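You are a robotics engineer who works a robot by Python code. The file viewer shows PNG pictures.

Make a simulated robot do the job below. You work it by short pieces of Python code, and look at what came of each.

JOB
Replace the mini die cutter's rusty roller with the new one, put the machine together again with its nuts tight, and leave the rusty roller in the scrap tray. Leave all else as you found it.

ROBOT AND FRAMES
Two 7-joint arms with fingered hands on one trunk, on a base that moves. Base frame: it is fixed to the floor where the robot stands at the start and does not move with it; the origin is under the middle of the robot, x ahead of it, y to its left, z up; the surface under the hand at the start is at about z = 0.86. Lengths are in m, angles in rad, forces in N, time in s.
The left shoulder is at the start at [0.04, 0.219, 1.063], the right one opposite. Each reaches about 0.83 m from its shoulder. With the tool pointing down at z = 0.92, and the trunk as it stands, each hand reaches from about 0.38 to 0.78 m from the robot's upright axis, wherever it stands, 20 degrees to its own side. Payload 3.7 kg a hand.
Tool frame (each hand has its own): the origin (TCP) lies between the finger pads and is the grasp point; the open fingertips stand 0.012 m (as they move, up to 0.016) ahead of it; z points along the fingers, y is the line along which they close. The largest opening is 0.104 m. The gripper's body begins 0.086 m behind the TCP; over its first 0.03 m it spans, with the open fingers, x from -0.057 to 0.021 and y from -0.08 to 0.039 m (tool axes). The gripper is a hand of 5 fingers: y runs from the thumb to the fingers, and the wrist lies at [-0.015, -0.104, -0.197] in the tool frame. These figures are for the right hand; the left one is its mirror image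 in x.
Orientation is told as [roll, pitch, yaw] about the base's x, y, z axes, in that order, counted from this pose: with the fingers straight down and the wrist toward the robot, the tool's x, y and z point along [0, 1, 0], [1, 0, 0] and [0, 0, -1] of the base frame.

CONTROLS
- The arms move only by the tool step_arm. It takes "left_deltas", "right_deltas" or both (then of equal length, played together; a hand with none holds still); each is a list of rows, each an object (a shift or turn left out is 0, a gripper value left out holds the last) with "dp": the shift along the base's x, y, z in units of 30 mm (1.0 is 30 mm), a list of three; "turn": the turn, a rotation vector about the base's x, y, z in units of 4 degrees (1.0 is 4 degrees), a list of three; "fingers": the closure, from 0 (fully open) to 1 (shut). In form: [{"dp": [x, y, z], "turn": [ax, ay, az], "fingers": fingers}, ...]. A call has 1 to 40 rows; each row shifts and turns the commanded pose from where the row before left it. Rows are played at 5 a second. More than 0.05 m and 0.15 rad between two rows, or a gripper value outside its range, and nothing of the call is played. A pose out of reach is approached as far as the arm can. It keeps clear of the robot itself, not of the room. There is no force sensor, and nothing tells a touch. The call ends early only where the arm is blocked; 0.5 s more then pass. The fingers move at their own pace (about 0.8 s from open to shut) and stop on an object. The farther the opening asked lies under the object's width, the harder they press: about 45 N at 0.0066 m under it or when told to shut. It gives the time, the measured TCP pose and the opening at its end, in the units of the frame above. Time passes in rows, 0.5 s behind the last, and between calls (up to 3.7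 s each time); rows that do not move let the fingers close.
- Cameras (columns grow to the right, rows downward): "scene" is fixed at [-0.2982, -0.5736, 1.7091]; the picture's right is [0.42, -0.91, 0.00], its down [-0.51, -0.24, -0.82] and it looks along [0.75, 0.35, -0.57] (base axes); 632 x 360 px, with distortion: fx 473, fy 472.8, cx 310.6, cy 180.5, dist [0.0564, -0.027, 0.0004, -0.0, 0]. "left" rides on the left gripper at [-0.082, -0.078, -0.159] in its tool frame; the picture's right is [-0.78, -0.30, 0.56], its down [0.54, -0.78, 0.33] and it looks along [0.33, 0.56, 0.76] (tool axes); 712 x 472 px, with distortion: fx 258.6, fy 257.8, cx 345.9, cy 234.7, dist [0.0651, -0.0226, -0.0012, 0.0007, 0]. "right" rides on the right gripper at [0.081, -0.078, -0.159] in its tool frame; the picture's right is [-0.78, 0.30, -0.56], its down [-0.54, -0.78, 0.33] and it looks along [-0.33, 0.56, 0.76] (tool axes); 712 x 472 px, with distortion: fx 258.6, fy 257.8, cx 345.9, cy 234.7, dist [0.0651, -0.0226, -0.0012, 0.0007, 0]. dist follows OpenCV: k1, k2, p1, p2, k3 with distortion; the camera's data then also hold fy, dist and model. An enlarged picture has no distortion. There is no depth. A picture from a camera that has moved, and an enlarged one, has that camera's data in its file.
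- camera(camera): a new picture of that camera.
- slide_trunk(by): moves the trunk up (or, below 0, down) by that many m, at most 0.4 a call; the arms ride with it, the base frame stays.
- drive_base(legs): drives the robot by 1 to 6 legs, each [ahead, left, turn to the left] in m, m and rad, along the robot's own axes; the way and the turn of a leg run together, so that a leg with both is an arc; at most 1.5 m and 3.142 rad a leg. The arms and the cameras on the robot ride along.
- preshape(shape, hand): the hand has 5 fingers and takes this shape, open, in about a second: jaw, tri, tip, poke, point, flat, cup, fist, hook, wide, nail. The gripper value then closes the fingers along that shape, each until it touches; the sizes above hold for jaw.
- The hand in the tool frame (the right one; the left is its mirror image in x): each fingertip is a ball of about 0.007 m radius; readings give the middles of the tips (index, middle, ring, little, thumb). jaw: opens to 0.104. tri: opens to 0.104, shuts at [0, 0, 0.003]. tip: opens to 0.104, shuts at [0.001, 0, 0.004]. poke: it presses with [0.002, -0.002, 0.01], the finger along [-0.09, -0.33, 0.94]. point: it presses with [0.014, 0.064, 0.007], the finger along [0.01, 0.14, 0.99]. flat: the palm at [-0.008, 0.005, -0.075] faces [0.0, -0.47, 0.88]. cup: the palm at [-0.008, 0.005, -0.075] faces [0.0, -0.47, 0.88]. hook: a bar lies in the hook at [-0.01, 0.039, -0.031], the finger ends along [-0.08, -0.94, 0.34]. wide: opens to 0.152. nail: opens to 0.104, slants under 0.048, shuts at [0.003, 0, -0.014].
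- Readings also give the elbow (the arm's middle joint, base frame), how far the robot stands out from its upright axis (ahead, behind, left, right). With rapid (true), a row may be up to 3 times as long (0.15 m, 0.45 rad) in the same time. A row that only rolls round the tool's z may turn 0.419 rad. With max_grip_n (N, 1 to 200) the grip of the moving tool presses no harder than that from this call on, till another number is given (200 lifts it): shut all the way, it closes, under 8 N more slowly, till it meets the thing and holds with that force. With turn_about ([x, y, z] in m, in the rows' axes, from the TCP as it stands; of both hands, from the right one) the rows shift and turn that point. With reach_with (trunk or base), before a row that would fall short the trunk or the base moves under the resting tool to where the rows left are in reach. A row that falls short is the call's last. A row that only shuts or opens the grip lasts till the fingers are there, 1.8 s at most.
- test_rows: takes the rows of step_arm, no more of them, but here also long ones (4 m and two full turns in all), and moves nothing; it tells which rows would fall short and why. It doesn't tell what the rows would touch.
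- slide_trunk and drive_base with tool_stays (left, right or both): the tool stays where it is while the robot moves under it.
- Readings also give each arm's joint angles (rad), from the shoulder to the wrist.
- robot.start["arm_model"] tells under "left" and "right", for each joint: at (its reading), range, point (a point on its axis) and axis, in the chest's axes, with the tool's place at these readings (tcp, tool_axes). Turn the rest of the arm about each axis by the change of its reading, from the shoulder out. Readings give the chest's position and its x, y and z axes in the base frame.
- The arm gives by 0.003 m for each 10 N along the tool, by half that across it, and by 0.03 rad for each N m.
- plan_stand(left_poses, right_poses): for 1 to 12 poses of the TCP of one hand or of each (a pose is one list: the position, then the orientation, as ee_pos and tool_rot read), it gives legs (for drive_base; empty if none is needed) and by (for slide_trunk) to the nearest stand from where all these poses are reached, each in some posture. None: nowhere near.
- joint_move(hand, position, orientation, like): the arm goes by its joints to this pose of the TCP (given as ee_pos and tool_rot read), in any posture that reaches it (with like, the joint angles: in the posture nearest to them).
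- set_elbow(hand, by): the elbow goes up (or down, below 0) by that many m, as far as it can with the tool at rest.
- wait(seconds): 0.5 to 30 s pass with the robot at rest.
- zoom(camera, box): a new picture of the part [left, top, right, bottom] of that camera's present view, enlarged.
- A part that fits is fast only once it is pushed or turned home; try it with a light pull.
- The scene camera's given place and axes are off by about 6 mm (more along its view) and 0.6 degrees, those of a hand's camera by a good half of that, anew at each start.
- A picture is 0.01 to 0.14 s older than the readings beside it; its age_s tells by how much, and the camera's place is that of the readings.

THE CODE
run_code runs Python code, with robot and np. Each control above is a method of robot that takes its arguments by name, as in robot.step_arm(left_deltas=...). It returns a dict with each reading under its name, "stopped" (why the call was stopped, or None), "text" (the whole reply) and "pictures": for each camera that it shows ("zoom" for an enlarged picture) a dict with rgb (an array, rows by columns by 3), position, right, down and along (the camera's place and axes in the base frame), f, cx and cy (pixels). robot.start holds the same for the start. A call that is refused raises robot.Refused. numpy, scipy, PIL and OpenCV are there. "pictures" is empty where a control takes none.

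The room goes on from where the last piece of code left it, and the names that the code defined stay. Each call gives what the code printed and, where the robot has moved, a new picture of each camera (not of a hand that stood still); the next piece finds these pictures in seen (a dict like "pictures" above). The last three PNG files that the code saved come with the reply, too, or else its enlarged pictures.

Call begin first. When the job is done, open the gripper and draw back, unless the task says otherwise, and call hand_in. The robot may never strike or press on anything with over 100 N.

Request:
begin()

```text
The code runs in /workdir/runs/start0.
time_s: 0.0
left_ee_pos: [0.5349, 0.0419, 1.0762]
left_tool_rot: [-0.001, 0.001, 0.001]
left_gripper_width: 0.1034
left_shape: jaw
left_fingertips: [[-0.0064, 0.0571, 0.0037], [0.0113, 0.0589, 0.0041], [0.0279, 0.0603, -0.0007], [0.0428, 0.0578, -0.0183], [-0.0008, -0.059, 0.0026]]
left_joint angles: [1.724, 0.29, -1.07, 1.515, 1.061, -1.852, 1.03]
left_elbow: [0.3451, 0.2918, 1.1184]
right_ee_pos: [0.389, -0.4444, 1.0645]
right_tool_rot: [0.002, 0.003, -0.001]
right_gripper_width: 0.1037
right_shape: jaw
right_fingertips: [[0.0067, 0.0585, 0.0026], [-0.01, 0.0593, 0.0038], [-0.028, 0.0595, 0.0], [-0.0429, 0.0577, -0.019], [0.0003, -0.0597, 0.002]]
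right_joint angles: [0.939, 1.321, -0.051, 1.869, 1.407, -1.876, 0.316]
right_elbow: [0.1182, -0.5258, 1.0323]
trunk travel left (down, up): [-0.3, 0.171]
robot x, y, heading: [-0.0039, -0.0013, -0.007]
stands out: [0.611, 0.398, 0.366, 0.596]
chest position: [0.0015, -0.0016, 1.0622]
chest axes: [[1.0, 0.0, -0.0014], [0.0, 1.0, 0.0018], [0.0014, -0.0018, 1.0]]
at 0 s; pictures: scene, right, left
```

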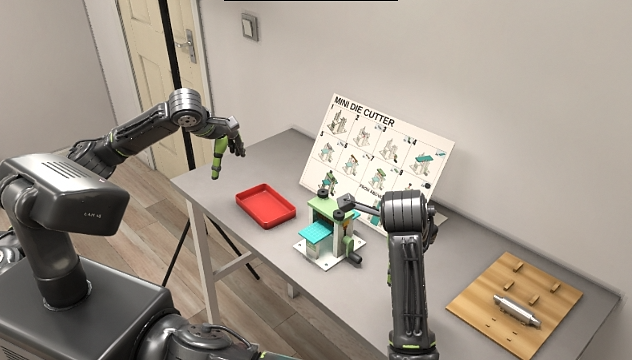

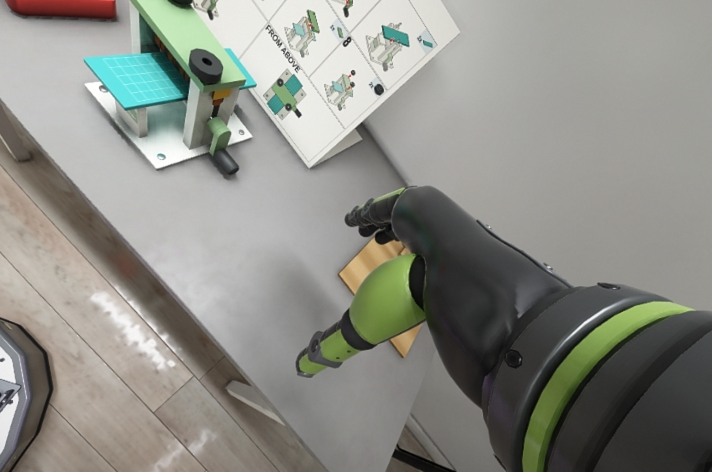

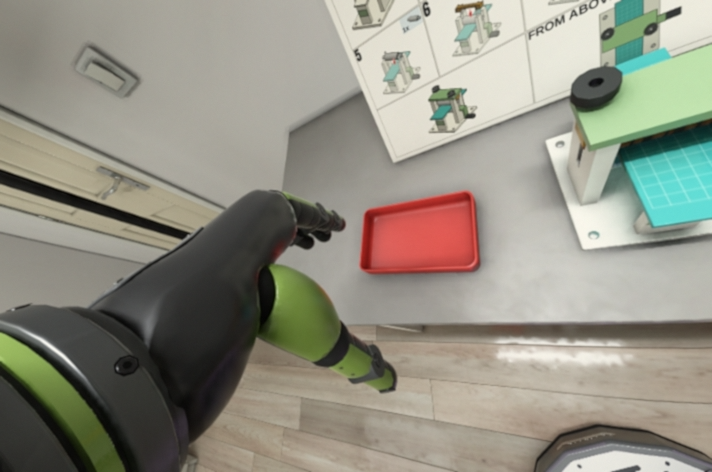

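```python
from PIL import Image
import json
def save(p,name): Image.fromarray(p['rgb']).save(name)
r=robot.zoom(camera='scene',box=[295,85,465,235]); save(r['pictures']['zoom'],'a.png'); print(r['text'])
r=robot.zoom(camera='scene',box=[280,180,390,280]); save(r['pictures']['zoom'],'b.png')
r=robot.zoom(camera='scene',box=[440,240,600,360]); save(r['pictures']['zoom'],'c.png')
print(robot.start.keys())
print({k:(v if k!='rgb' else v.shape) for k,v in robot.start['pictures']['left'].items()})
print(robot.start['arm_model'])
```

```text
2.39 times; it has an f, cx and cy of its own
dict_keys(['stopped', 'text', 'time_s', 'left_ee_pos', 'left_tool_rot', 'left_gripper_width', 'left_shape', 'left_fingertips', 'left_joint angles', 'left_elbow', 'right_ee_pos', 'right_tool_rot', 'right_gripper_width', 'right_shape', 'right_fingertips', 'right_joint angles', 'right_elbow', 'trunk travel left (down, up)', 'robot x, y, heading', 'stands out', 'chest position', 'chest axes', 'pictures', 'arm_model'])
{'position': array([ 0.4562, -0.0391,  1.2342]), 'right': array([-0.2961, -0.7766, -0.556 ]), 'down': array([-0.7778,  0.534 , -0.3316]), 'along': array([ 0.5544,  0.3342, -0.7621]), 'f': 258.6, 'cx': 345.9, 'cy': 234.7, 'fy': 257.8, 'dist': array([ 0.0651, -0.0226, -0.0012,  0.0007,  0.    ]), 'model': 'radial', 'age_s': 0.084, 'rgb': (472, 712, 3)}
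{'left': {'at': [1.72421, 0.2906, -1.06971, 1.51425, 1.06046, -1.85232, 1.0294], 'range': [[-1.15192, 2.96706], [-0.40143, 2.56563], [-2.56563, 2.56563], [0.03491, 2.51327], [-2.86234, 2.86234], [-2.00713, 2.00713], [-3.00197, 3.00197]], 'point': [[0.0385, 0.1525, 0.0004], [0.0385, 0.2211, 0.0002], [0.1286, 0.2483, 0.0143], [0.3422, 0.2952, 0.0572], [0.3823, 0.2249, 0.1085], [0.4275, 0.0613, 0.2125], [0.4607, 0.0612, 0.1687]], 'axis': [[0.0, -1.0, 0.0018], [-0.1541, 0.0018, 0.988], [-0.9466, -0.2868, -0.1472], [0.2712, -0.4618, -0.8445], [-0.2274, 0.8218, -0.5224], [-0.6837, -0.5168, -0.5153], [-0.603, 0.0022, 0.7978]], 'slides': [False, False, False, False, False, False, False], 'tcp': [0.5323, 0.0457, 0.0155], 'tool_axes': [[0.0, 1.0, -0.0028], [1.0, 0.0, 0.0014], [0.0014, -0.0028, -1.0]]}, 'right': {'at': [0.93916, 1.32069, -0.05114, 1.86995, 1.40674, -1.87588, 0.31643], 'range': [[-1.15192, 2.96706], [-0.40143, 2.56563], [-2.56563, 2.56563], [0.03491, 2.51327], [-2.86234, 2.86234], [-2.00713, 2.00713], [-3.00197, 3.00197]], 'point': [[0.0385, -0.1487, 0.0009], [0.0385, -0.2172, 0.001], [0.0575, -0.3094, -0.0127], [0.1145, -0.5244, -0.0291], [0.1728, -0.5148, 0.0463], [0.2806, -0.4553, 0.2027], [0.3138, -0.4554, 0.1588]], 'axis': [[0.0, -1.0, 0.0018], [-0.5894, -0.0015, -0.8079], [0.1999, -0.9692, -0.1441], [-0.7516, -0.246, 0.612], [0.5418, 0.299, 0.7855], [0.2484, -0.9498, 0.1902], [0.6031, -0.0019, -0.7977]], 'slides': [False, False, False, False, False, False, False], 'tcp': [0.3854, -0.4407, 0.0056], 'tool_axes': [[-0.0002, 1.0, -0.0026], [1.0, 0.0002, 0.0016], [0.0016, -0.0026, -1.0]]}}
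at 0 s; pictures: a.png, b.png, c.png
```

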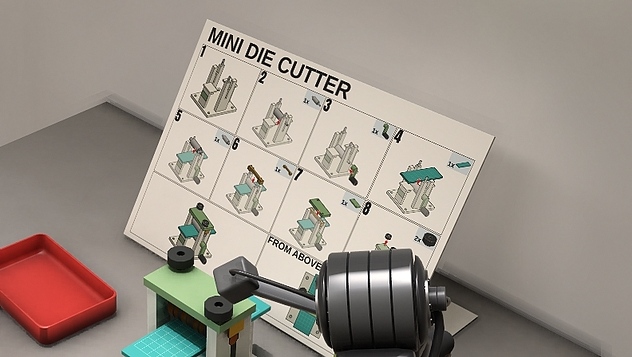

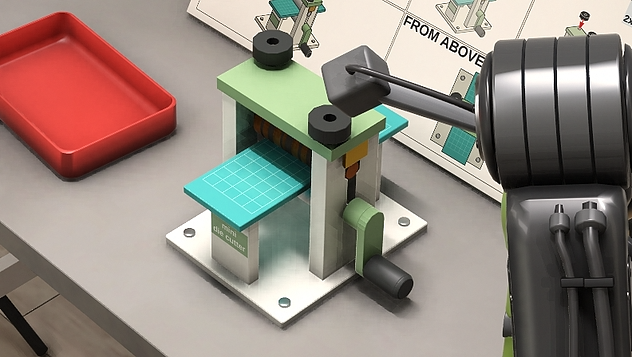

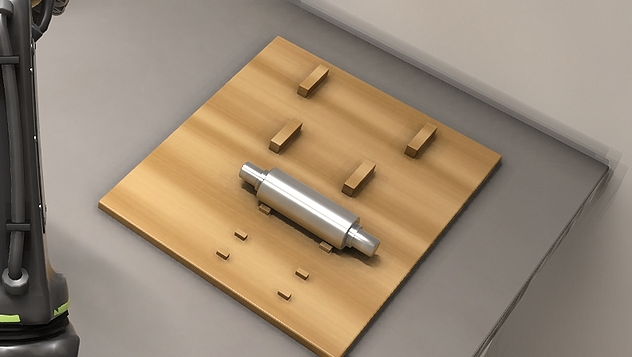

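```python
r=robot.zoom(camera='scene',box=[320,105,390,150]); save(r['pictures']['zoom'],'a.png'); print(r['text'])
r=robot.zoom(camera='scene',box=[375,125,450,180]); save(r['pictures']['zoom'],'b.png')
r=robot.zoom(camera='scene',box=[308,135,400,195]); save(r['pictures']['zoom'],'c.png')
```

```text
7.94 times; it has an f, cx and cy of its own
at 0 s; pictures: a.png, b.png, c.png
```

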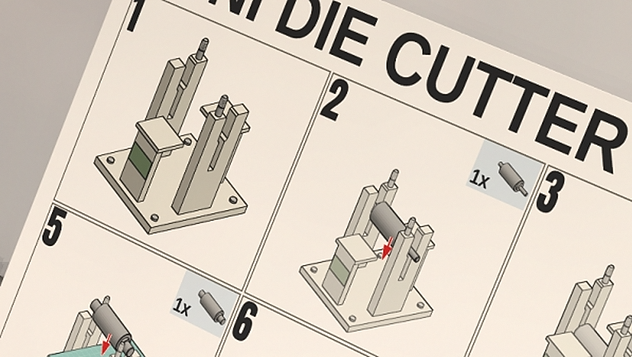

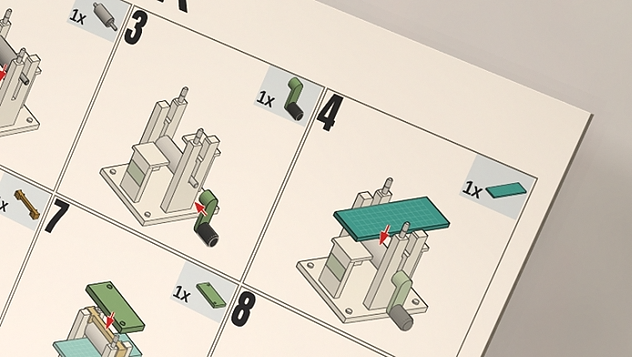

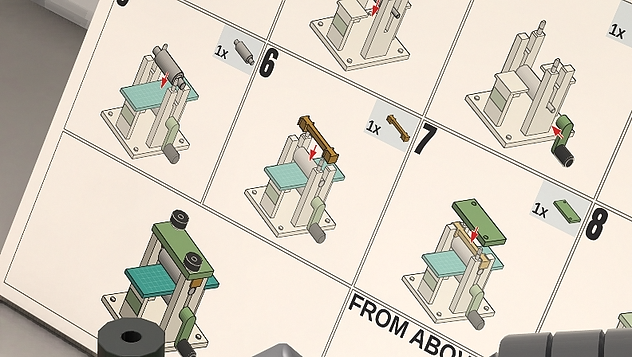

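```python
r=robot.zoom(camera='right',box=[70,0,290,190]); save(r['pictures']['zoom'],'a.png'); print(r['text'])
r=robot.zoom(camera='right',box=[240,0,470,170]); save(r['pictures']['zoom'],'b.png')
r=robot.zoom(camera='left',box=[530,30,712,260]); save(r['pictures']['zoom'],'c.png')
```

```text
2.59 times; it has an f, cx and cy of its own
at 0 s; pictures: a.png, b.png, c.png
```

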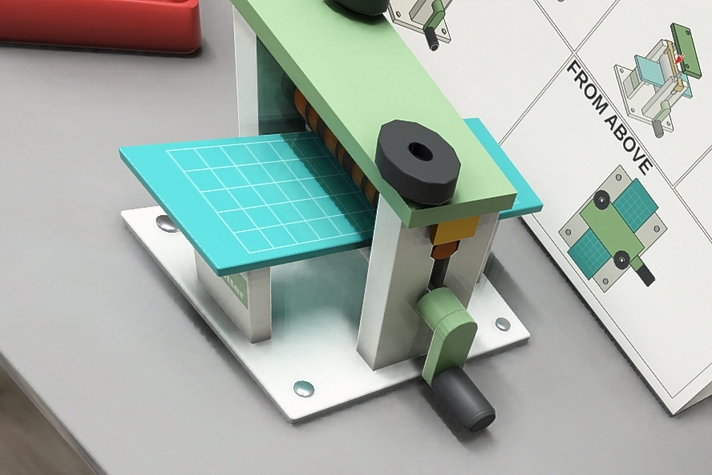

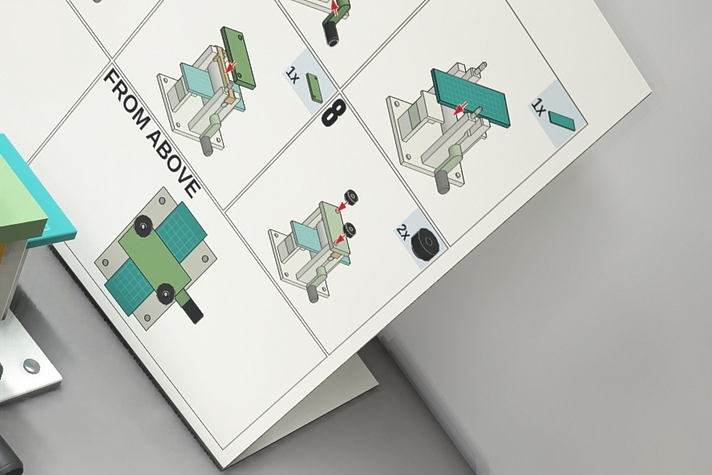

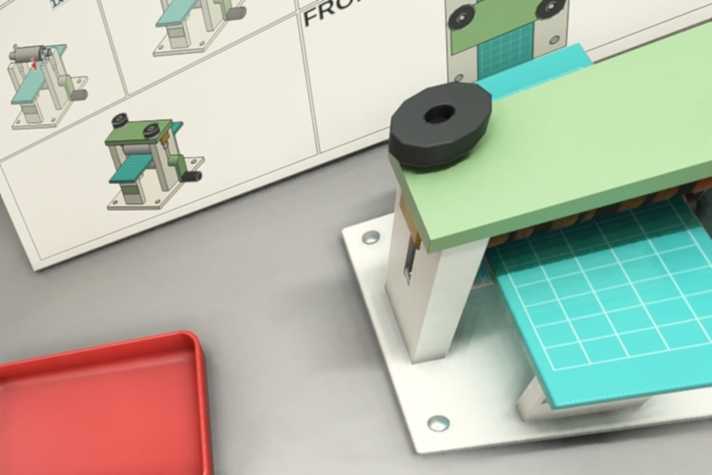

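```python
lib = r'''
import numpy as np, cv2
from PIL import Image, ImageDraw
from scipy.spatial.transform import Rotation as Rot
np.set_printoptions(precision=4, suppress=True, linewidth=160)
def save(p,name):
    Image.fromarray(p['rgb'] if isinstance(p,dict) else p).save(name)
def Kof(p):
    K=np.array([[p['f'],0,p['cx']],[0,p.get('fy',p['f']),p['cy']],[0,0,1.]])
    d=np.array(p['dist'],float) if p.get('dist') is not None else np.zeros(5)
    return K,d
def Rof(p):
    M=np.array([p['right'],p['down'],p['along']],float).T
    U,S,V=np.linalg.svd(M); return U@V
def ray(p,uv):
    K,d=Kof(p)
    n=cv2.undistortPointsIter(np.array([[uv]],float),K,d,None,None,(3,50,1e-9))[0,0] if hasattr(cv2,'undistortPointsIter') else cv2.undistortPoints(np.array([[uv]],float),K,d)[0,0]
    v=Rof(p)@np.array([n[0],n[1],1]); return np.array(p['position'],float),v/np.linalg.norm(v)
def proj(p,X):
    K,d=Kof(p); X=np.atleast_2d(np.array(X,float))
    c=(X-np.array(p['position']))@Rof(p)
    uv,_=cv2.projectPoints(c,np.zeros(3),np.zeros(3),K,d)
    return uv[:,0,:]
def onz(p,uv,z):
    o,v=ray(p,uv); return o+v*(z-o[2])/v[2]
def tri(obs):
    A=np.zeros((3,3));b=np.zeros(3); rs=[ray(p,uv) for p,uv in obs]
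    for o,v in rs:
        M=np.eye(3)-np.outer(v,v);A+=M;b+=M@o
    X=np.linalg.solve(A,b)
    return X,np.array([np.linalg.norm(np.cross(X-o,v)) for o,v in rs])
R0=np.array([[0,1,0],[1,0,0],[0,0,-1.]]).T
def Rtool(rpy): return Rot.from_euler('xyz',rpy).as_matrix()@R0
def rpy_of(R): return Rot.from_matrix(R@R0.T).as_euler('xyz')
def Rz(a): return Rot.from_euler('z',a).as_matrix()
def Rx(a): return Rot.from_euler('x',a).as_matrix()
def Ry(a): return Rot.from_euler('y',a).as_matrix()
D=np.pi/180
'''
open('lib.py','w').write(lib); exec(lib)
P=robot.start['pictures']
S0,L0,Rr0=P['scene'],P['left'],P['right']
zs=robot.zoom(camera='scene',box=[280,180,390,280])['pictures']['zoom']
zr=robot.zoom(camera='right',box=[70,0,290,190])['pictures']['zoom']
zl=robot.zoom(camera='left',box=[530,30,712,260])['pictures']['zoom']
print({k:v for k,v in zs.items() if k!='rgb'})
print('nutR',tri([(zs,(329.5,117.5)),(zr,(420,151))]))
print('nutL',tri([(zs,(272.5,41)),(zl,(439,113))]))
print('screw FR',tri([(zs,(285,302)),(zr,(303,388))]))
print('screw FL',tri([(zs,(189,232.5)),(zr,(166,223)),(zl,(438,424))]))
print('screw BR',tri([(zs,(403.5,221.5)),(zr,(502,323))]))
print('mat FL',tri([(zs,(184,188)),(zr,(120,149)),(zl,(553,404))]))
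print('mat FR',tri([(zs,(239,226)),(zr,(219,269))]))
print('plate FL',tri([(zs,(216.5,78)),(zl,(428,247))]))
print('plate FR',tri([(zs,(331,152)),(zr,(411,210))]))
print('plate BR',tri([(zs,(385,116)),(zr,(515,194))]))
for n,uv in dict(tray=(266,205),roller=(517,311),b1=(446,308),b2=(505,251),b3=(583,292)).items(): print(n,onz(S0,uv,0.87))
```

```text
{'position': array([-0.2982, -0.5736,  1.7091]), 'right': array([ 0.4209, -0.9071,  0.    ]), 'down': array([-0.5129, -0.238 , -0.8248]), 'along': array([ 0.7481,  0.3472, -0.5655]), 'f': 1695.1, 'cx': 228.7, 'cy': 1.7, 'age_s': 0.096}
nutR (array([ 0.5676, -0.247 ,  0.9828]), array([0.0032, 0.0032]))
nutL (array([ 0.6116, -0.1866,  0.9982]), array([0.0009, 0.0009]))
screw FR (array([ 0.5196, -0.2355,  0.8428]), array([0.0032, 0.0032]))
screw FL (array([ 0.5399, -0.1502,  0.8635]), array([0.0042, 0.0055, 0.0027]))
screw BR (array([ 0.6687, -0.2757,  0.8118]), array([0.0008, 0.0008]))
mat FL (array([ 0.5116, -0.1623,  0.9333]), array([0.004 , 0.0052, 0.002 ]))
mat FR (array([ 0.5045, -0.2068,  0.9179]), array([0.0028, 0.0028]))
plate FL (array([ 0.5752, -0.158 ,  0.9792]), array([0.0009, 0.0009]))
plate FR (array([ 0.5755, -0.2454,  0.9442]), array([0.003, 0.003]))
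plate BR (array([ 0.6986, -0.2459,  0.8865]), array([0.0003, 0.0003]))
tray [0.6427 0.0063 0.87  ]
roller [ 0.5405 -0.6887  0.87  ]
b1 [ 0.4816 -0.5459  0.87  ]
b2 [ 0.7321 -0.6434  0.87  ]
b3 [ 0.6641 -0.8191  0.87  ]
at 0 s; pictures: 011_zoom.png, 012_zoom.png, 013_zoom.png
```

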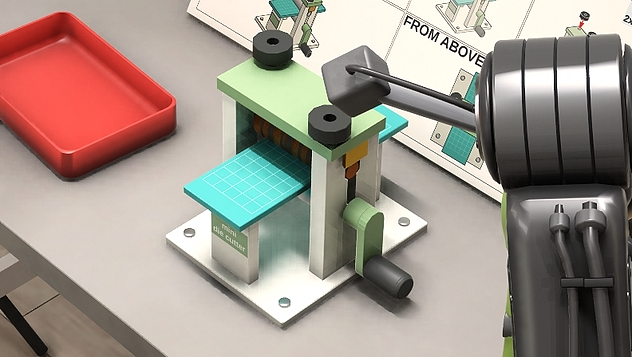

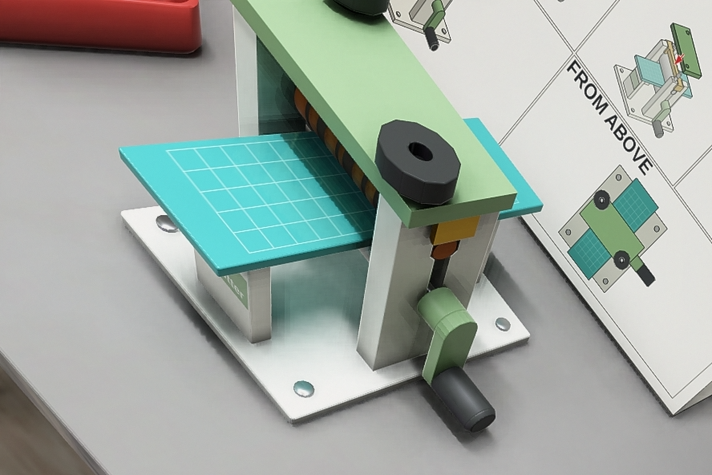

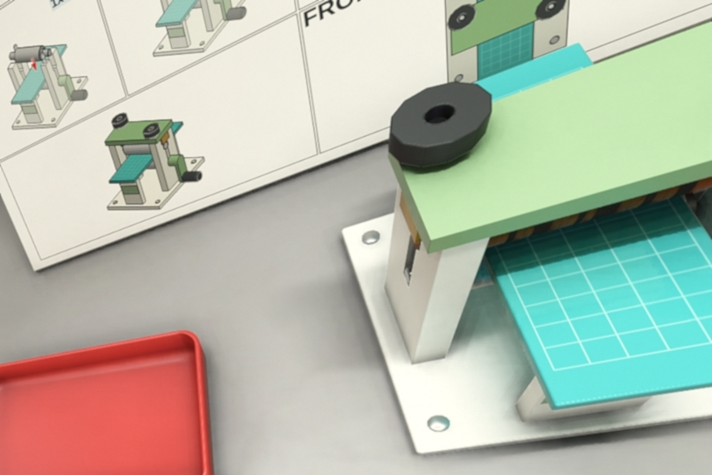

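```python
lib2 = r'''
ST={'last':robot.start}
CMD={}
def sync(h,r=None):
    r=r or ST['last']
    CMD[h]=[np.array(r[h+'_ee_pos'],float),Rtool(r[h+'_tool_rot'])]
def meas(h,r=None):
    r=r or ST['last']
    return np.array(r[h+'_ee_pos'],float),Rtool(r[h+'_tool_rot'])
def mkrows(p0,Ra,p1,Rb,step=0.03,astep=0.12,fingers=None,n=None):
    dp=np.array(p1)-p0; rv=Rot.from_matrix(Rb@Ra.T).as_rotvec()
    if n is None: n=max(1,int(np.ceil(max(np.linalg.norm(dp)/step,np.linalg.norm(rv)/astep)-1e-9)))
    rows=[]
    for i in range(n):
        row={'dp':list(map(float,dp/n/0.03)),'turn':list(map(float,rv/n/(4*D)))}
        if fingers is not None: row['fingers']=float(fingers)
        rows.append(row)
    return rows
def report(h,r=None):
    r=r or ST['last']
    p,R=meas(h,r); e=p-CMD[h][0]; ea=Rot.from_matrix(R@CMD[h][1].T).as_rotvec()
    print(h,'t',r['time_s'],'p',p,'rpy',np.round(np.array(r[h+'_tool_rot'])/D,1),'err mm',np.round(e*1000,1),'deg',np.round(ea/D,2),'w',r[h+'_gripper_width'],'STOP:' if r['stopped'] else '',r['stopped'] or '')
def play(h,rows,quiet=False,**kw):
    for i in range(0,len(rows),40):
        ch=rows[i:i+40]
        r=robot.step_arm(**{h+'_deltas':ch},**kw); ST['last']=r
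        for row in ch:
            CMD[h][0]=CMD[h][0]+np.array(row.get('dp',[0,0,0]))*0.03
            CMD[h][1]=Rot.from_rotvec(np.array(row.get('turn',[0,0,0]))*4*D).as_matrix()@CMD[h][1]
        if r['stopped']:
            report(h); print(r['text']); sync(h); raise RuntimeError('stopped: '+str(r['stopped']))
    if not quiet: report(h)
    return r
def go(h,p=None,R=None,step=0.03,astep=0.12,fingers=None,n=None,hold=0,quiet=False,**kw):
    p0,Ra=CMD[h]
    p=p0 if p is None else np.array(p,float); R=Ra if R is None else R
    return play(h,mkrows(p0,Ra,p,R,step,astep,fingers,n)+[{} for _ in range(hold)],quiet=quiet,**kw)
def path(h,wps,step=0.03,astep=0.12,**kw):
    p0,Ra=CMD[h]; rows=[]
    for p,R in wps:
        p=p0 if p is None else np.array(p,float); R=Ra if R is None else R
        rows+=mkrows(p0,Ra,p,R,step,astep); p0,Ra=p,R
    return play(h,rows,**kw)
def rel(h,d,**kw): return go(h,CMD[h][0]+np.array(d,float),**kw)
def grip(h,f,n=1,**kw): return play(h,[{'fingers':float(f)}]+[{} for _ in range(n-1)],**kw)
def cam(c): return robot.camera(camera=c)['pictures'][c]
def zoom(c,box): return robot.zoom(camera=c,box=[int(round(b)) for b in box])['pictures']['zoom']
def zoomat(c,X,half=60,p=None):
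    p=p or cam(c); u,v=proj(p,X)[0]; H,W=p['rgb'].shape[:2]
    hw=half*W/H; u=np.clip(u,hw,W-hw); v=np.clip(v,half,H-half)
    return zoom(c,[u-hw,v-half,u+hw,v+half])
'''
open('lib2.py','w').write(lib2); exec(lib2)
sync('left');sync('right')
r=go('right',[0.50,-0.27,1.10],R0)
print(r['text'])
```

```text
right t 2.6 p [ 0.4998 -0.2691  1.1028] rpy [-0.2 -0.2  0. ] err mm [-0.2  0.9  2.8] deg [-0.17 -0.17 -0.  ] w 0.1035  
time_s: 2.6
left_ee_pos: [0.535, 0.0422, 1.0763]
left_tool_rot: [0.001, 0.001, 0.001]
left_gripper_width: 0.1034
left_shape: jaw
left_fingertips: [[-0.0064, 0.0571, 0.0037], [0.0113, 0.0589, 0.0041], [0.0279, 0.0603, -0.0007], [0.0428, 0.0578, -0.0183], [-0.0008, -0.059, 0.0026]]
left_joint angles: [1.707, 0.284, -1.052, 1.52, 1.042, -1.866, 1.026]
left_elbow: [0.3435, 0.2933, 1.1198]
right_ee_pos: [0.4998, -0.2691, 1.1028]
right_tool_rot: [-0.003, -0.003, 0.0]
right_gripper_width: 0.1035
right_shape: jaw
right_fingertips: [[0.0067, 0.0585, 0.0026], [-0.01, 0.0593, 0.0038], [-0.028, 0.0595, 0.0], [-0.0429, 0.0577, -0.019], [0.0003, -0.0597, 0.002]]
right_joint angles: [1.689, 0.867, -0.909, 1.726, 1.262, -1.848, 0.702]
right_elbow: [0.258, -0.4503, 1.106]
right joints allow a turn about the tool's z of: [1.92, -1.745]
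trunk travel left (down, up): [-0.3, 0.171]
robot x, y, heading: [-0.0039, -0.0013, -0.007]
stands out: [0.612, 0.397, 0.365, 0.53]
chest position: [0.0023, -0.0011, 1.0652]
chest axes: [[1.0, 0.0, -0.0021], [0.0, 1.0, 0.0011], [0.0021, -0.0011, 1.0]]
at 3 s; pictures: scene, right
```

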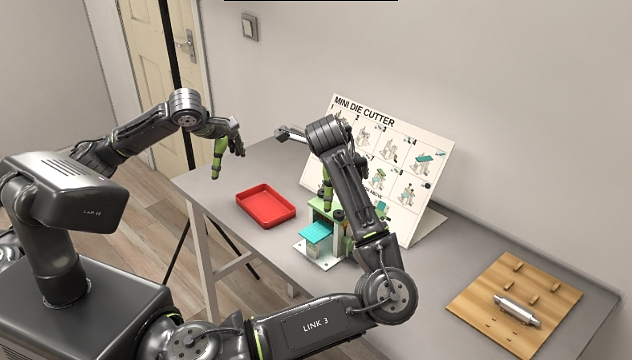

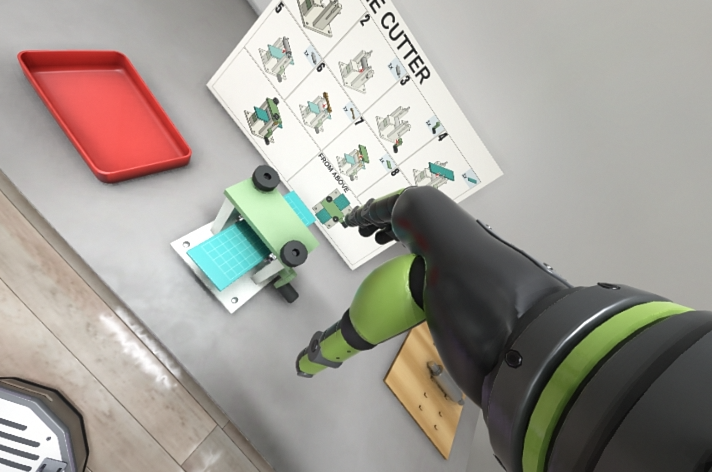

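```python
V={}
def snap(name,h,X,half=80):
    p=cam(h); z=zoomat(h,X,half,p); z['pose']=meas(h); z['full']=p; z['hand']=h; V[name]=z; save(z,name+'.png'); return z
M0=np.array([0.58,-0.21,0.94])
snap('r1','right',M0,85)
go('right',[0.57,-0.27,1.08],R0)
snap('r2','right',M0,95)
go('right',[0.52,-0.17,1.08],R0)
snap('r3','right',M0,95)
```

```text
right t 3.8 p [ 0.5675 -0.2694  1.0816] rpy [-0.2 -0.2  0. ] err mm [-2.5  0.6  1.6] deg [-0.17 -0.17 -0.  ] w 0.1035  
right t 5.8 p [ 0.5188 -0.1699  1.0825] rpy [-0.2 -0.2  0. ] err mm [-1.2  0.1  2.5] deg [-0.17 -0.17 -0.  ] w 0.1035
at 6 s; pictures: scene, right, r1.png, r2.png, r3.png
```

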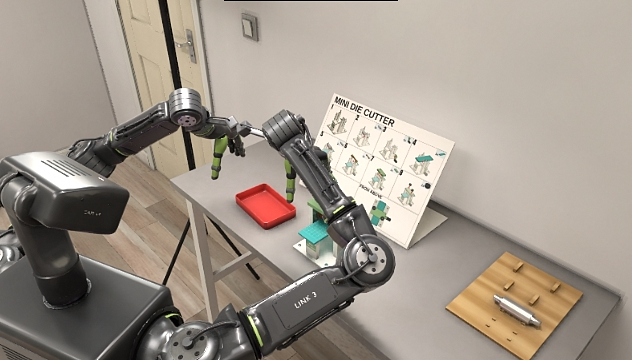

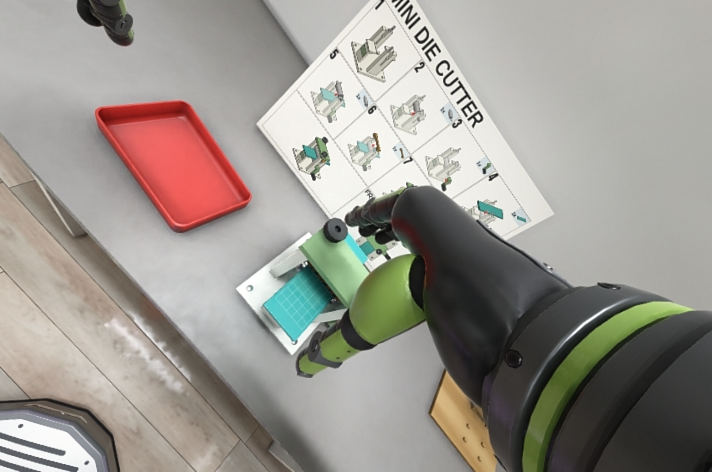

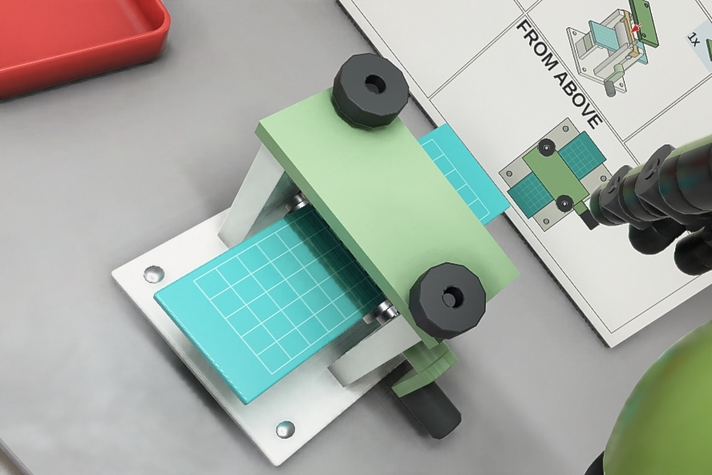

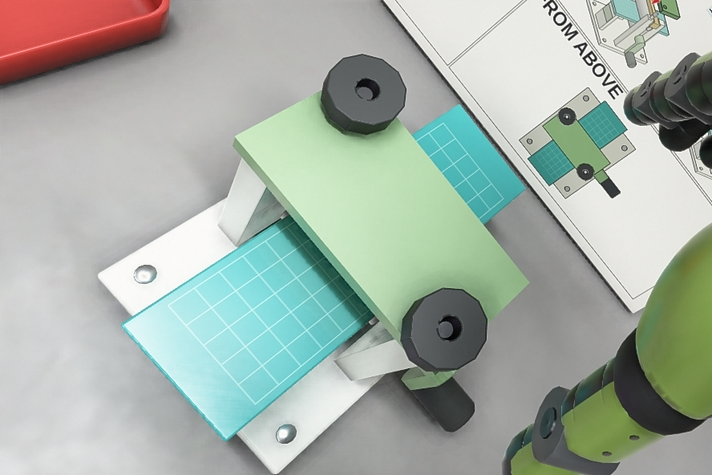

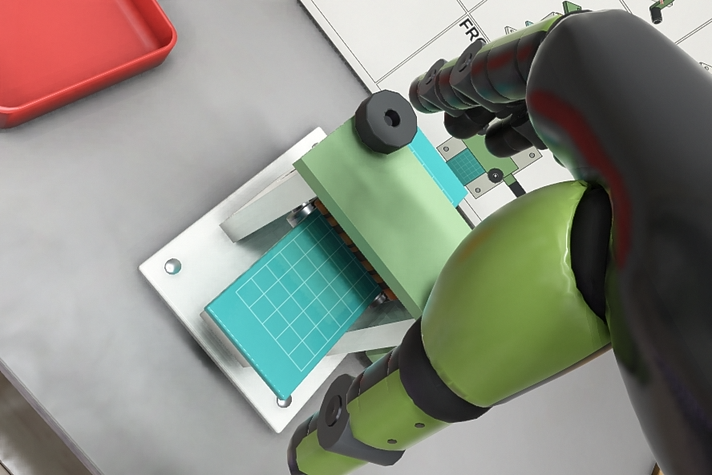

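```python
go('left',[0.50,0.20,1.10],R0)
go('right',[0.56,-0.29,1.09],Rz(-45*D)@R0)
snap('r4','right',M0,95)
go('right',[0.56,-0.27,1.09],Rz(40*D)@R0)
snap('r5','right',M0,95)
print(ST['last']['text'])
go('right',[0.58,-0.24,1.10],Rz(80*D)@R0)
snap('r6','right',M0,95)
print(ST['last']['text'])
```

```text
left t 8.1 p [0.4998 0.2026 1.1009] rpy [-0.1  0.1  0.1] err mm [-0.2  2.6  0.9] deg [-0.06  0.06  0.06] w 0.1034  
right t 10.0 p [ 0.5595 -0.289   1.0909] rpy [ -0.3  -0.1 -44.8] err mm [-0.5  1.   0.9] deg [-0.32  0.16  0.19] w 0.1035  
right t 13.2 p [ 0.5584 -0.2687  1.0902] rpy [-0.3 -0.2 40.2] err mm [-1.6  1.3  0.2] deg [-0.11 -0.32  0.22] w 0.1035  
time_s: 13.2
left_ee_pos: [0.4995, 0.2005, 1.102]
left_tool_rot: [0.001, 0.001, 0.001]
left_gripper_width: 0.1034
left_shape: jaw
left_fingertips: [[-0.0064, 0.0571, 0.0037], [0.0113, 0.0589, 0.0041], [0.0279, 0.0603, -0.0007], [0.0428, 0.0578, -0.0183], [-0.0008, -0.059, 0.0026]]
left_joint angles: [1.841, 0.77, -1.136, 1.744, 1.332, -1.777, 0.89]
left_elbow: [0.268, 0.4277, 1.1379]
right_ee_pos: [0.5584, -0.2687, 1.0902]
right_tool_rot: [-0.005, -0.003, 0.702]
right_gripper_width: 0.1035
right_shape: jaw
right_fingertips: [[0.0067, 0.0585, 0.0026], [-0.01, 0.0593, 0.0038], [-0.028, 0.0595, 0.0], [-0.0429, 0.0577, -0.019], [0.0003, -0.0597, 0.002]]
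right_joint angles: [1.859, 0.843, -1.265, 1.274, 1.749, -1.485, -0.197]
right_elbow: [0.2525, -0.4428, 1.1353]
right joints allow a turn about the tool's z of: [2.618, -0.873]
trunk travel left (down, up): [-0.3, 0.171]
robot x, y, heading: [-0.0039, -0.0013, -0.007]
stands out: [0.64, 0.397, 0.503, 0.513]
chest position: [0.001, -0.0009, 1.0642]
chest axes: [[1.0, 0.0, -0.002], [0.0, 1.0, 0.0003], [0.002, -0.0003, 1.0]]
right t 15.0 p [ 0.5782 -0.2392  1.1028] rpy [ 0.  -0.2 80. ] err mm [-1.8  0.8  2.8] deg [ 0.17 -0.03 -0.02] w 0.1035  
time_s: 15.0
left_ee_pos: [0.4994, 0.2006, 1.102]
left_tool_rot: [0.001, 0.001, 0.001]
left_gripper_width: 0.1034
left_shape: jaw
left_fingertips: [[-0.0064, 0.0571, 0.0037], [0.0113, 0.0589, 0.0041], [0.0279, 0.0603, -0.0007], [0.0428, 0.0578, -0.0183], [-0.0008, -0.059, 0.0026]]
left_joint angles: [1.843, 0.771, -1.136, 1.745, 1.333, -1.777, 0.892]
left_elbow: [0.268, 0.4277, 1.1379]
right_ee_pos: [0.5782, -0.2392, 1.1028]
right_tool_rot: [0.0, -0.003, 1.396]
right_gripper_width: 0.1035
right_shape: jaw
right_fingertips: [[0.0067, 0.0585, 0.0026], [-0.01, 0.0593, 0.0038], [-0.028, 0.0595, 0.0], [-0.0429, 0.0577, -0.019], [0.0003, -0.0597, 0.002]]
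right_joint angles: [1.878, 0.473, -1.173, 0.581, 1.909, -1.838, -1.058]
right_elbow: [0.313, -0.3472, 1.1605]
right joints allow a turn about the tool's z of: [3.142, 0.0]
trunk travel left (down, up): [-0.3, 0.171]
robot x, y, heading: [-0.0039, -0.0013, -0.007]
stands out: [0.644, 0.397, 0.503, 0.417]
chest position: [0.0014, -0.0007, 1.0642]
chest axes: [[1.0, 0.0, -0.0024], [0.0, 1.0, 0.0001], [0.0024, -0.0001, 1.0]]
at 15 s; pictures: scene, right, left, r4.png, r5.png, r6.png
```

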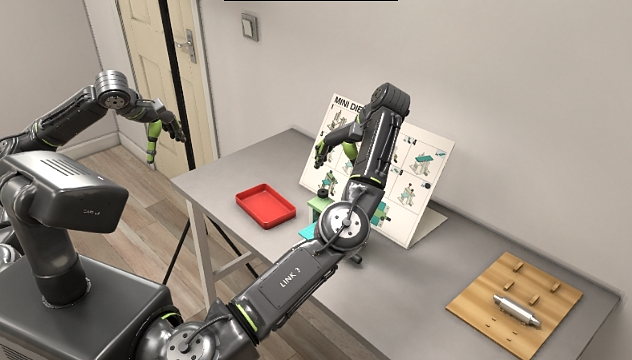

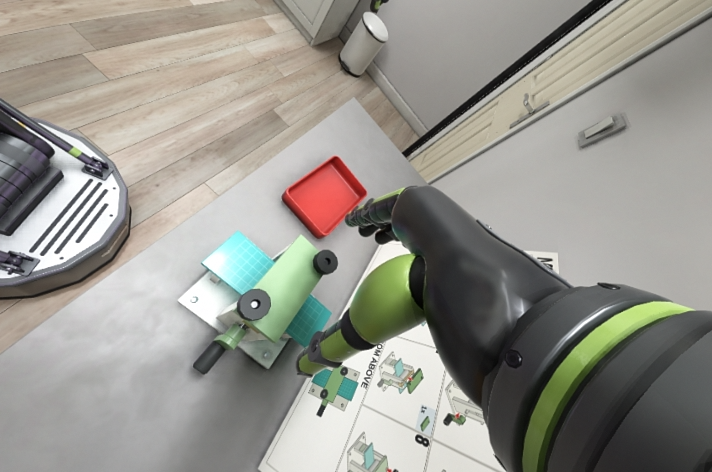

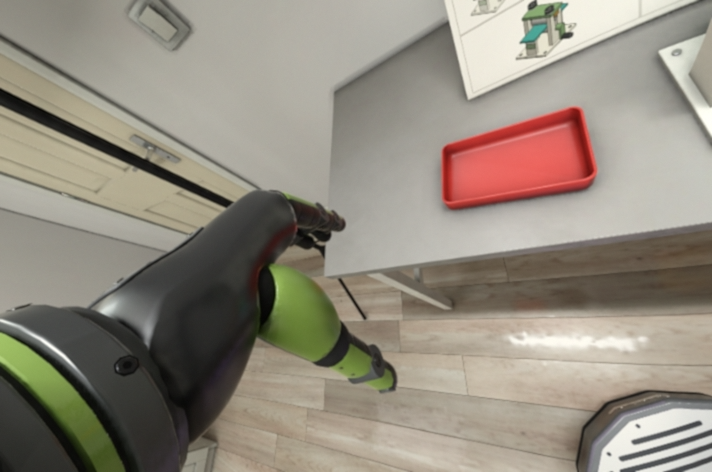

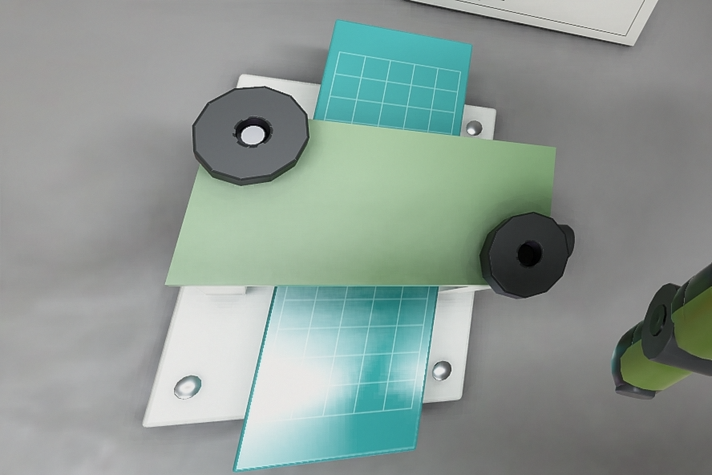

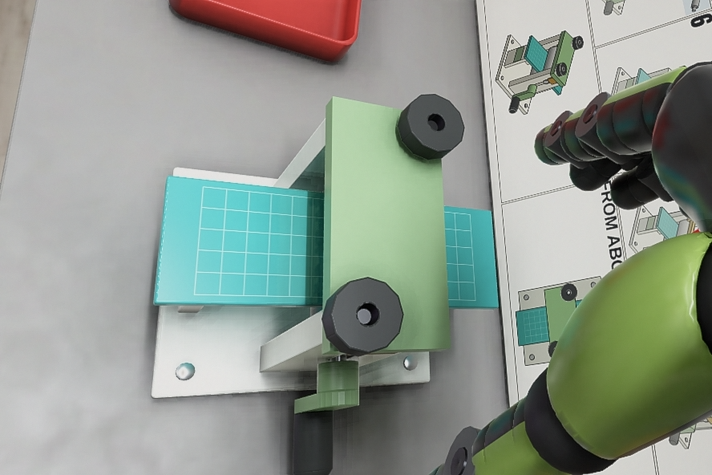

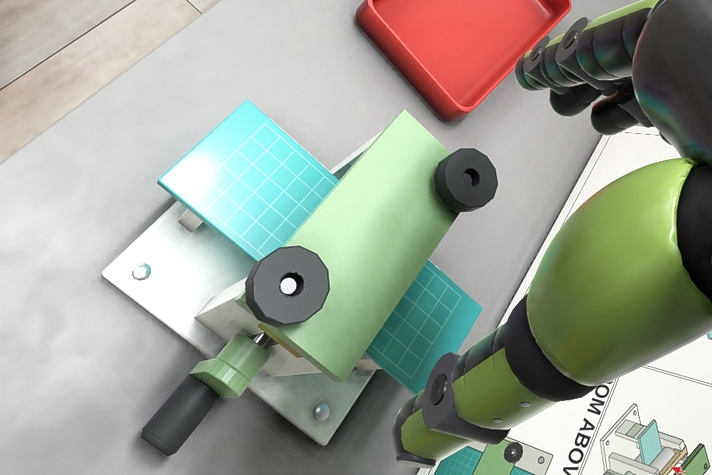

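```python
from scipy.optimize import least_squares
OBS={
'r1':dict(nutL=(374.5,84.5),nutR=(453,296.5),sFL=(153,274),sFR=(285,429),pFL=(260,121),pBR=(519,273),mFL=(154,294),mFR=(246,403),mBL=(447,124)),
'r2':dict(nutL=(368,89.5),nutR=(450,327),sFL=(146,274),sFR=(285.5,433),pFL=(235,137),pBR=(529,283),mFL=(123,324),mFR=(226,440),mBL=(458,104),mBR=(524,189)),
'r3':dict(nutL=(393,117.5),sFL=(173,266),mFL=(205,308),mFR=(285,398)),
'r4':dict(nutL=(252.5,130),nutR=(530,254),sFL=(187,387),sFR=(441.5,370),sBR=(474,128),pFL=(165,285),pBR=(556,147),mFL=(234,471),mFR=(416,449),mBL=(336,19),mBR=(472,44)),
'r5':dict(nutL=(436,121.5),nutR=(367,314),sFR=(184.5,371),sBR=(409,362),pFL=(332,97),pBR=(448,349),mFL=(168,177),mFR=(154,303),mBR=(497,307)),
'r6':dict(nutL=(471,177.5),nutR=(290,284),sFR=(141,271),sBR=(321,411),pFL=(405,109),pBR=(340,378),mFL=(247,100),mFR=(158,181),mBL=(482,308)),
'r0':dict(nutR=(420,151),sFR=(303,388),sFL=(166,223),sBR=(502,323),mFL=(120,149),mFR=(219,269),pBR=(515,194),mBR=(542,206)),
}
zr['hand']='right'; V['r0']=zr
CAL={'right':np.zeros(6),'left':np.zeros(6),'scene':np.zeros(6)}
def corr(p,c=None,e=None):
    # c: mount error in camera axes (t, rotvec); e: reading error in base axes
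    if c is None: c=CAL[p['hand']]
    R=Rof(p); q=dict(p); pos=np.array(p['position'])+R@c[:3]; R=R@Rot.from_rotvec(c[3:]).as_matrix()
    if e is not None: pos=pos+e[:3]; R=Rot.from_rotvec(e[3:]).as_matrix()@R
    q['position']=pos; q['right'],q['down'],q['along']=R.T; return q
def BA(OBS,hands=('right',),sig=1.0):
    names=sorted({k for o in OBS.values() for k in o}); views=list(OBS)
    names=[n for n in names if sum(n in OBS[v] for v in views)>1]
    X0=np.array([tri([(corr(V[v]),OBS[v][n]) for v in views if n in OBS[v]])[0] for n in names])
    nh=len(hands)
    def unpack(x):
        return {h:x[6*i:6*i+6] for i,h in enumerate(hands)},x[6*nh:6*nh+6*len(views)].reshape(-1,6),x[6*nh+6*len(views):].reshape(-1,3)
    def res(x,show=False):
        C,E,X=unpack(x); out=[]
        for i,v in enumerate(views):
            h=V[v]['hand']; q=corr(V[v],C.get(h,CAL[h]),E[i]); ns=[n for n in names if n in OBS[v]]
            d=proj(q,X[[names.index(n) for n in ns]])-np.array([OBS[v][n] for n in ns])
            if show: print(v,'rms',np.round(np.sqrt((d**2).mean()),2),'e',np.round(E[i][:3]*1000,2),np.round(E[i][3:]/D,2),[n for n,dd in zip(ns,d) if np.abs(dd).max()>2.5])
            out+=list(d.ravel()/sig)
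            out+=list(E[i]/(np.array([.0005]*3+[.0015]*3) if h!='scene' else 1e-5))
        for h in hands: out+=list(C[h]/(np.array([.003]*3+[.006]*3)*(2 if h=='scene' else 1)))
        return np.array(out)
    x0=np.concatenate([np.concatenate([CAL[h] for h in hands]),np.zeros(6*len(views)),X0.ravel()])
    s=least_squares(res,x0,loss='soft_l1',f_scale=2.0,x_scale=1e-3)
    res(s.x,True); C,E,X=unpack(s.x); sd=np.sqrt(np.diag(np.linalg.inv(s.jac.T@s.jac))); Cs,Es,Xs=unpack(sd)
    for h in hands: print(h,np.round(C[h][:3]*1000,2),np.round(C[h][3:]/D,2),'sd',np.round(Cs[h][:3]*1000,2),np.round(Cs[h][3:]/D,2))
    for n,x,xs in zip(names,X,Xs): print(n,x,np.round(xs*1000,1))
    return C,dict(zip(names,X)),dict(zip(views,E))
C,PT,EE=BA(OBS)
CAL.update(C)
print(np.linalg.norm(PT['nutL']-PT['nutR']),np.linalg.norm(PT['pFL']-PT['pBR']))
for a,b in [('sFL','sFR'),('sBR','sFR'),('mBL','mFL'),('mBR','mFR'),('mFL','mFR')]:
    d=PT[a]-PT[b]; print(a,b,np.linalg.norm(d),np.arctan2(d[1],d[0])/D)
```

```text
r1 rms 0.63 e [-0.09  0.03 -0.19] [-0.    0.01  0.04] []
r2 rms 0.52 e [-0.06  0.19  0.24] [ 0.05 -0.01 -0.02] []
r3 rms 1.02 e [-0.06 -0.33  0.09] [-0.05  0.01 -0.03] []
r4 rms 0.5 e [ 0.29 -0.13 -0.58] [ 0.03 -0.02 -0.03] []
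r5 rms 0.46 e [-0.29  0.01  0.04] [-0.    0.04  0.  ] []
r6 rms 0.83 e [0.37 0.13 0.26] [ 0.03 -0.05  0.02] ['pBR']
r0 rms 0.46 e [-0.14  0.08  0.08] [-0.02 -0.01  0.02] []
right [ 0.11  3.58 -1.41] [-0.05  0.08 -0.2 ] sd [1.88 1.24 2.44] [0.13 0.14 0.13]
mBL [ 0.6692 -0.2246  0.9329] [1.  0.7 3.6]
mBR [ 0.6475 -0.2776  0.9325] [0.8 0.7 3.5]
mFL [ 0.5125 -0.1612  0.9331] [0.6 0.6 3.4]
mFR [ 0.491  -0.2141  0.9332] [0.5 0.5 3.3]
nutL [ 0.6127 -0.1843  0.9999] [0.7 0.6 3.3]
nutR [ 0.5471 -0.2546  1.0004] [0.5 0.5 3.3]
pBR [ 0.5827 -0.2819  0.9838] [0.6 0.5 3.3]
pFL [ 0.5761 -0.157   0.985 ] [0.6 0.6 3.4]
sBR [ 0.6182 -0.2884  0.8637] [0.8 0.7 3.6]
sFL [ 0.5413 -0.1495  0.8637] [0.7 0.7 3.5]
sFR [ 0.5038 -0.2419  0.8631] [0.6 0.6 3.5]
0.09619697875015105 0.125089594943409
sFL sFR 0.09975505657864399 67.9407211726895
sBR sFR 0.12349266607457994 -22.11983154015379
mBL mFL 0.16899785963920982 -22.03432218592567
mBR mFR 0.16884888365023393 -22.07111437965264
mFL mFR 0.05709432061289549 67.92075216225109
at 15 s; pictures: none, as the robot has not moved
```

```python
MY=-22.05*D; MC=np.array([0.5799,-0.2195,0])
def mw(u,v,z): return MC+Rz(MY)@np.array([u,v,0])+np.array([0,0,z])
def wm(X): 
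    d=Rz(-MY)@(np.array(X)-MC); return d
go('right',[0.52,-0.29,1.10],R0)
go('right',[0.47,-0.27,1.02],Rz(-22*D)@Ry(-40*D)@R0)
snap('r7','right',M0,105)
go('right',[0.50,-0.34,1.08],R0)
go('right',[0.56,-0.36,1.02],Rx(35*D)@R0)
snap('r8','right',M0,105)
print(ST['last']['text'])
```

```text
right t 18.4 p [ 0.5176 -0.29    1.1004] rpy [-0.3 -0.3  0.1] err mm [-2.4 -0.   0.4] deg [-0.29 -0.34  0.06] w 0.1035  
right t 20.3 p [ 0.4685 -0.2687  1.0215] rpy [ -0.2 -39.8 -21.9] err mm [-1.5  1.3  1.5] deg [-0.1   0.23 -0.03] w 0.1035  
right t 22.2 p [ 0.499  -0.3397  1.083 ] rpy [-0.2  0.   0.1] err mm [-1.   0.3  3. ] deg [-0.23 -0.    0.06] w 0.1035  
right t 24.2 p [ 0.5581 -0.3592  1.0221] rpy [35.  -0.2 -0.1] err mm [-1.9  0.8  2.1] deg [-0.05 -0.23 -0.06] w 0.1035  
time_s: 24.2
left_ee_pos: [0.499, 0.2001, 1.1013]
left_tool_rot: [0.001, 0.001, 0.001]
left_gripper_width: 0.1034
left_shape: jaw
left_fingertips: [[-0.0064, 0.0571, 0.0037], [0.0113, 0.0589, 0.0041], [0.0279, 0.0603, -0.0007], [0.0428, 0.0578, -0.0183], [-0.0008, -0.059, 0.0026]]
left_joint angles: [1.852, 0.763, -1.134, 1.73, 1.337, -1.784, 0.883]
left_elbow: [0.273, 0.4261, 1.1373]
right_ee_pos: [0.5581, -0.3592, 1.0221]
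right_tool_rot: [0.61, -0.004, -0.001]
right_gripper_width: 0.1035
right_shape: jaw
right_fingertips: [[0.0067, 0.0585, 0.0026], [-0.01, 0.0593, 0.0038], [-0.028, 0.0595, 0.0], [-0.0429, 0.0577, -0.019], [0.0003, -0.0597, 0.002]]
right_joint angles: [1.698, 1.189, -1.361, 1.342, 1.95, -1.136, 0.339]
right_elbow: [0.1725, -0.5051, 1.0836]
right joints allow a turn about the tool's z of: [1.92, -1.222]
trunk travel left (down, up): [-0.3, 0.171]
robot x, y, heading: [-0.0039, -0.0013, -0.007]
stands out: [0.635, 0.399, 0.5, 0.57]
chest position: [0.0016, -0.0003, 1.0601]
chest axes: [[1.0, 0.0, -0.0018], [0.0, 1.0, 0.001], [0.0018, -0.001, 1.0]]
at 24 s; pictures: scene, right, r7.png, r8.png
```

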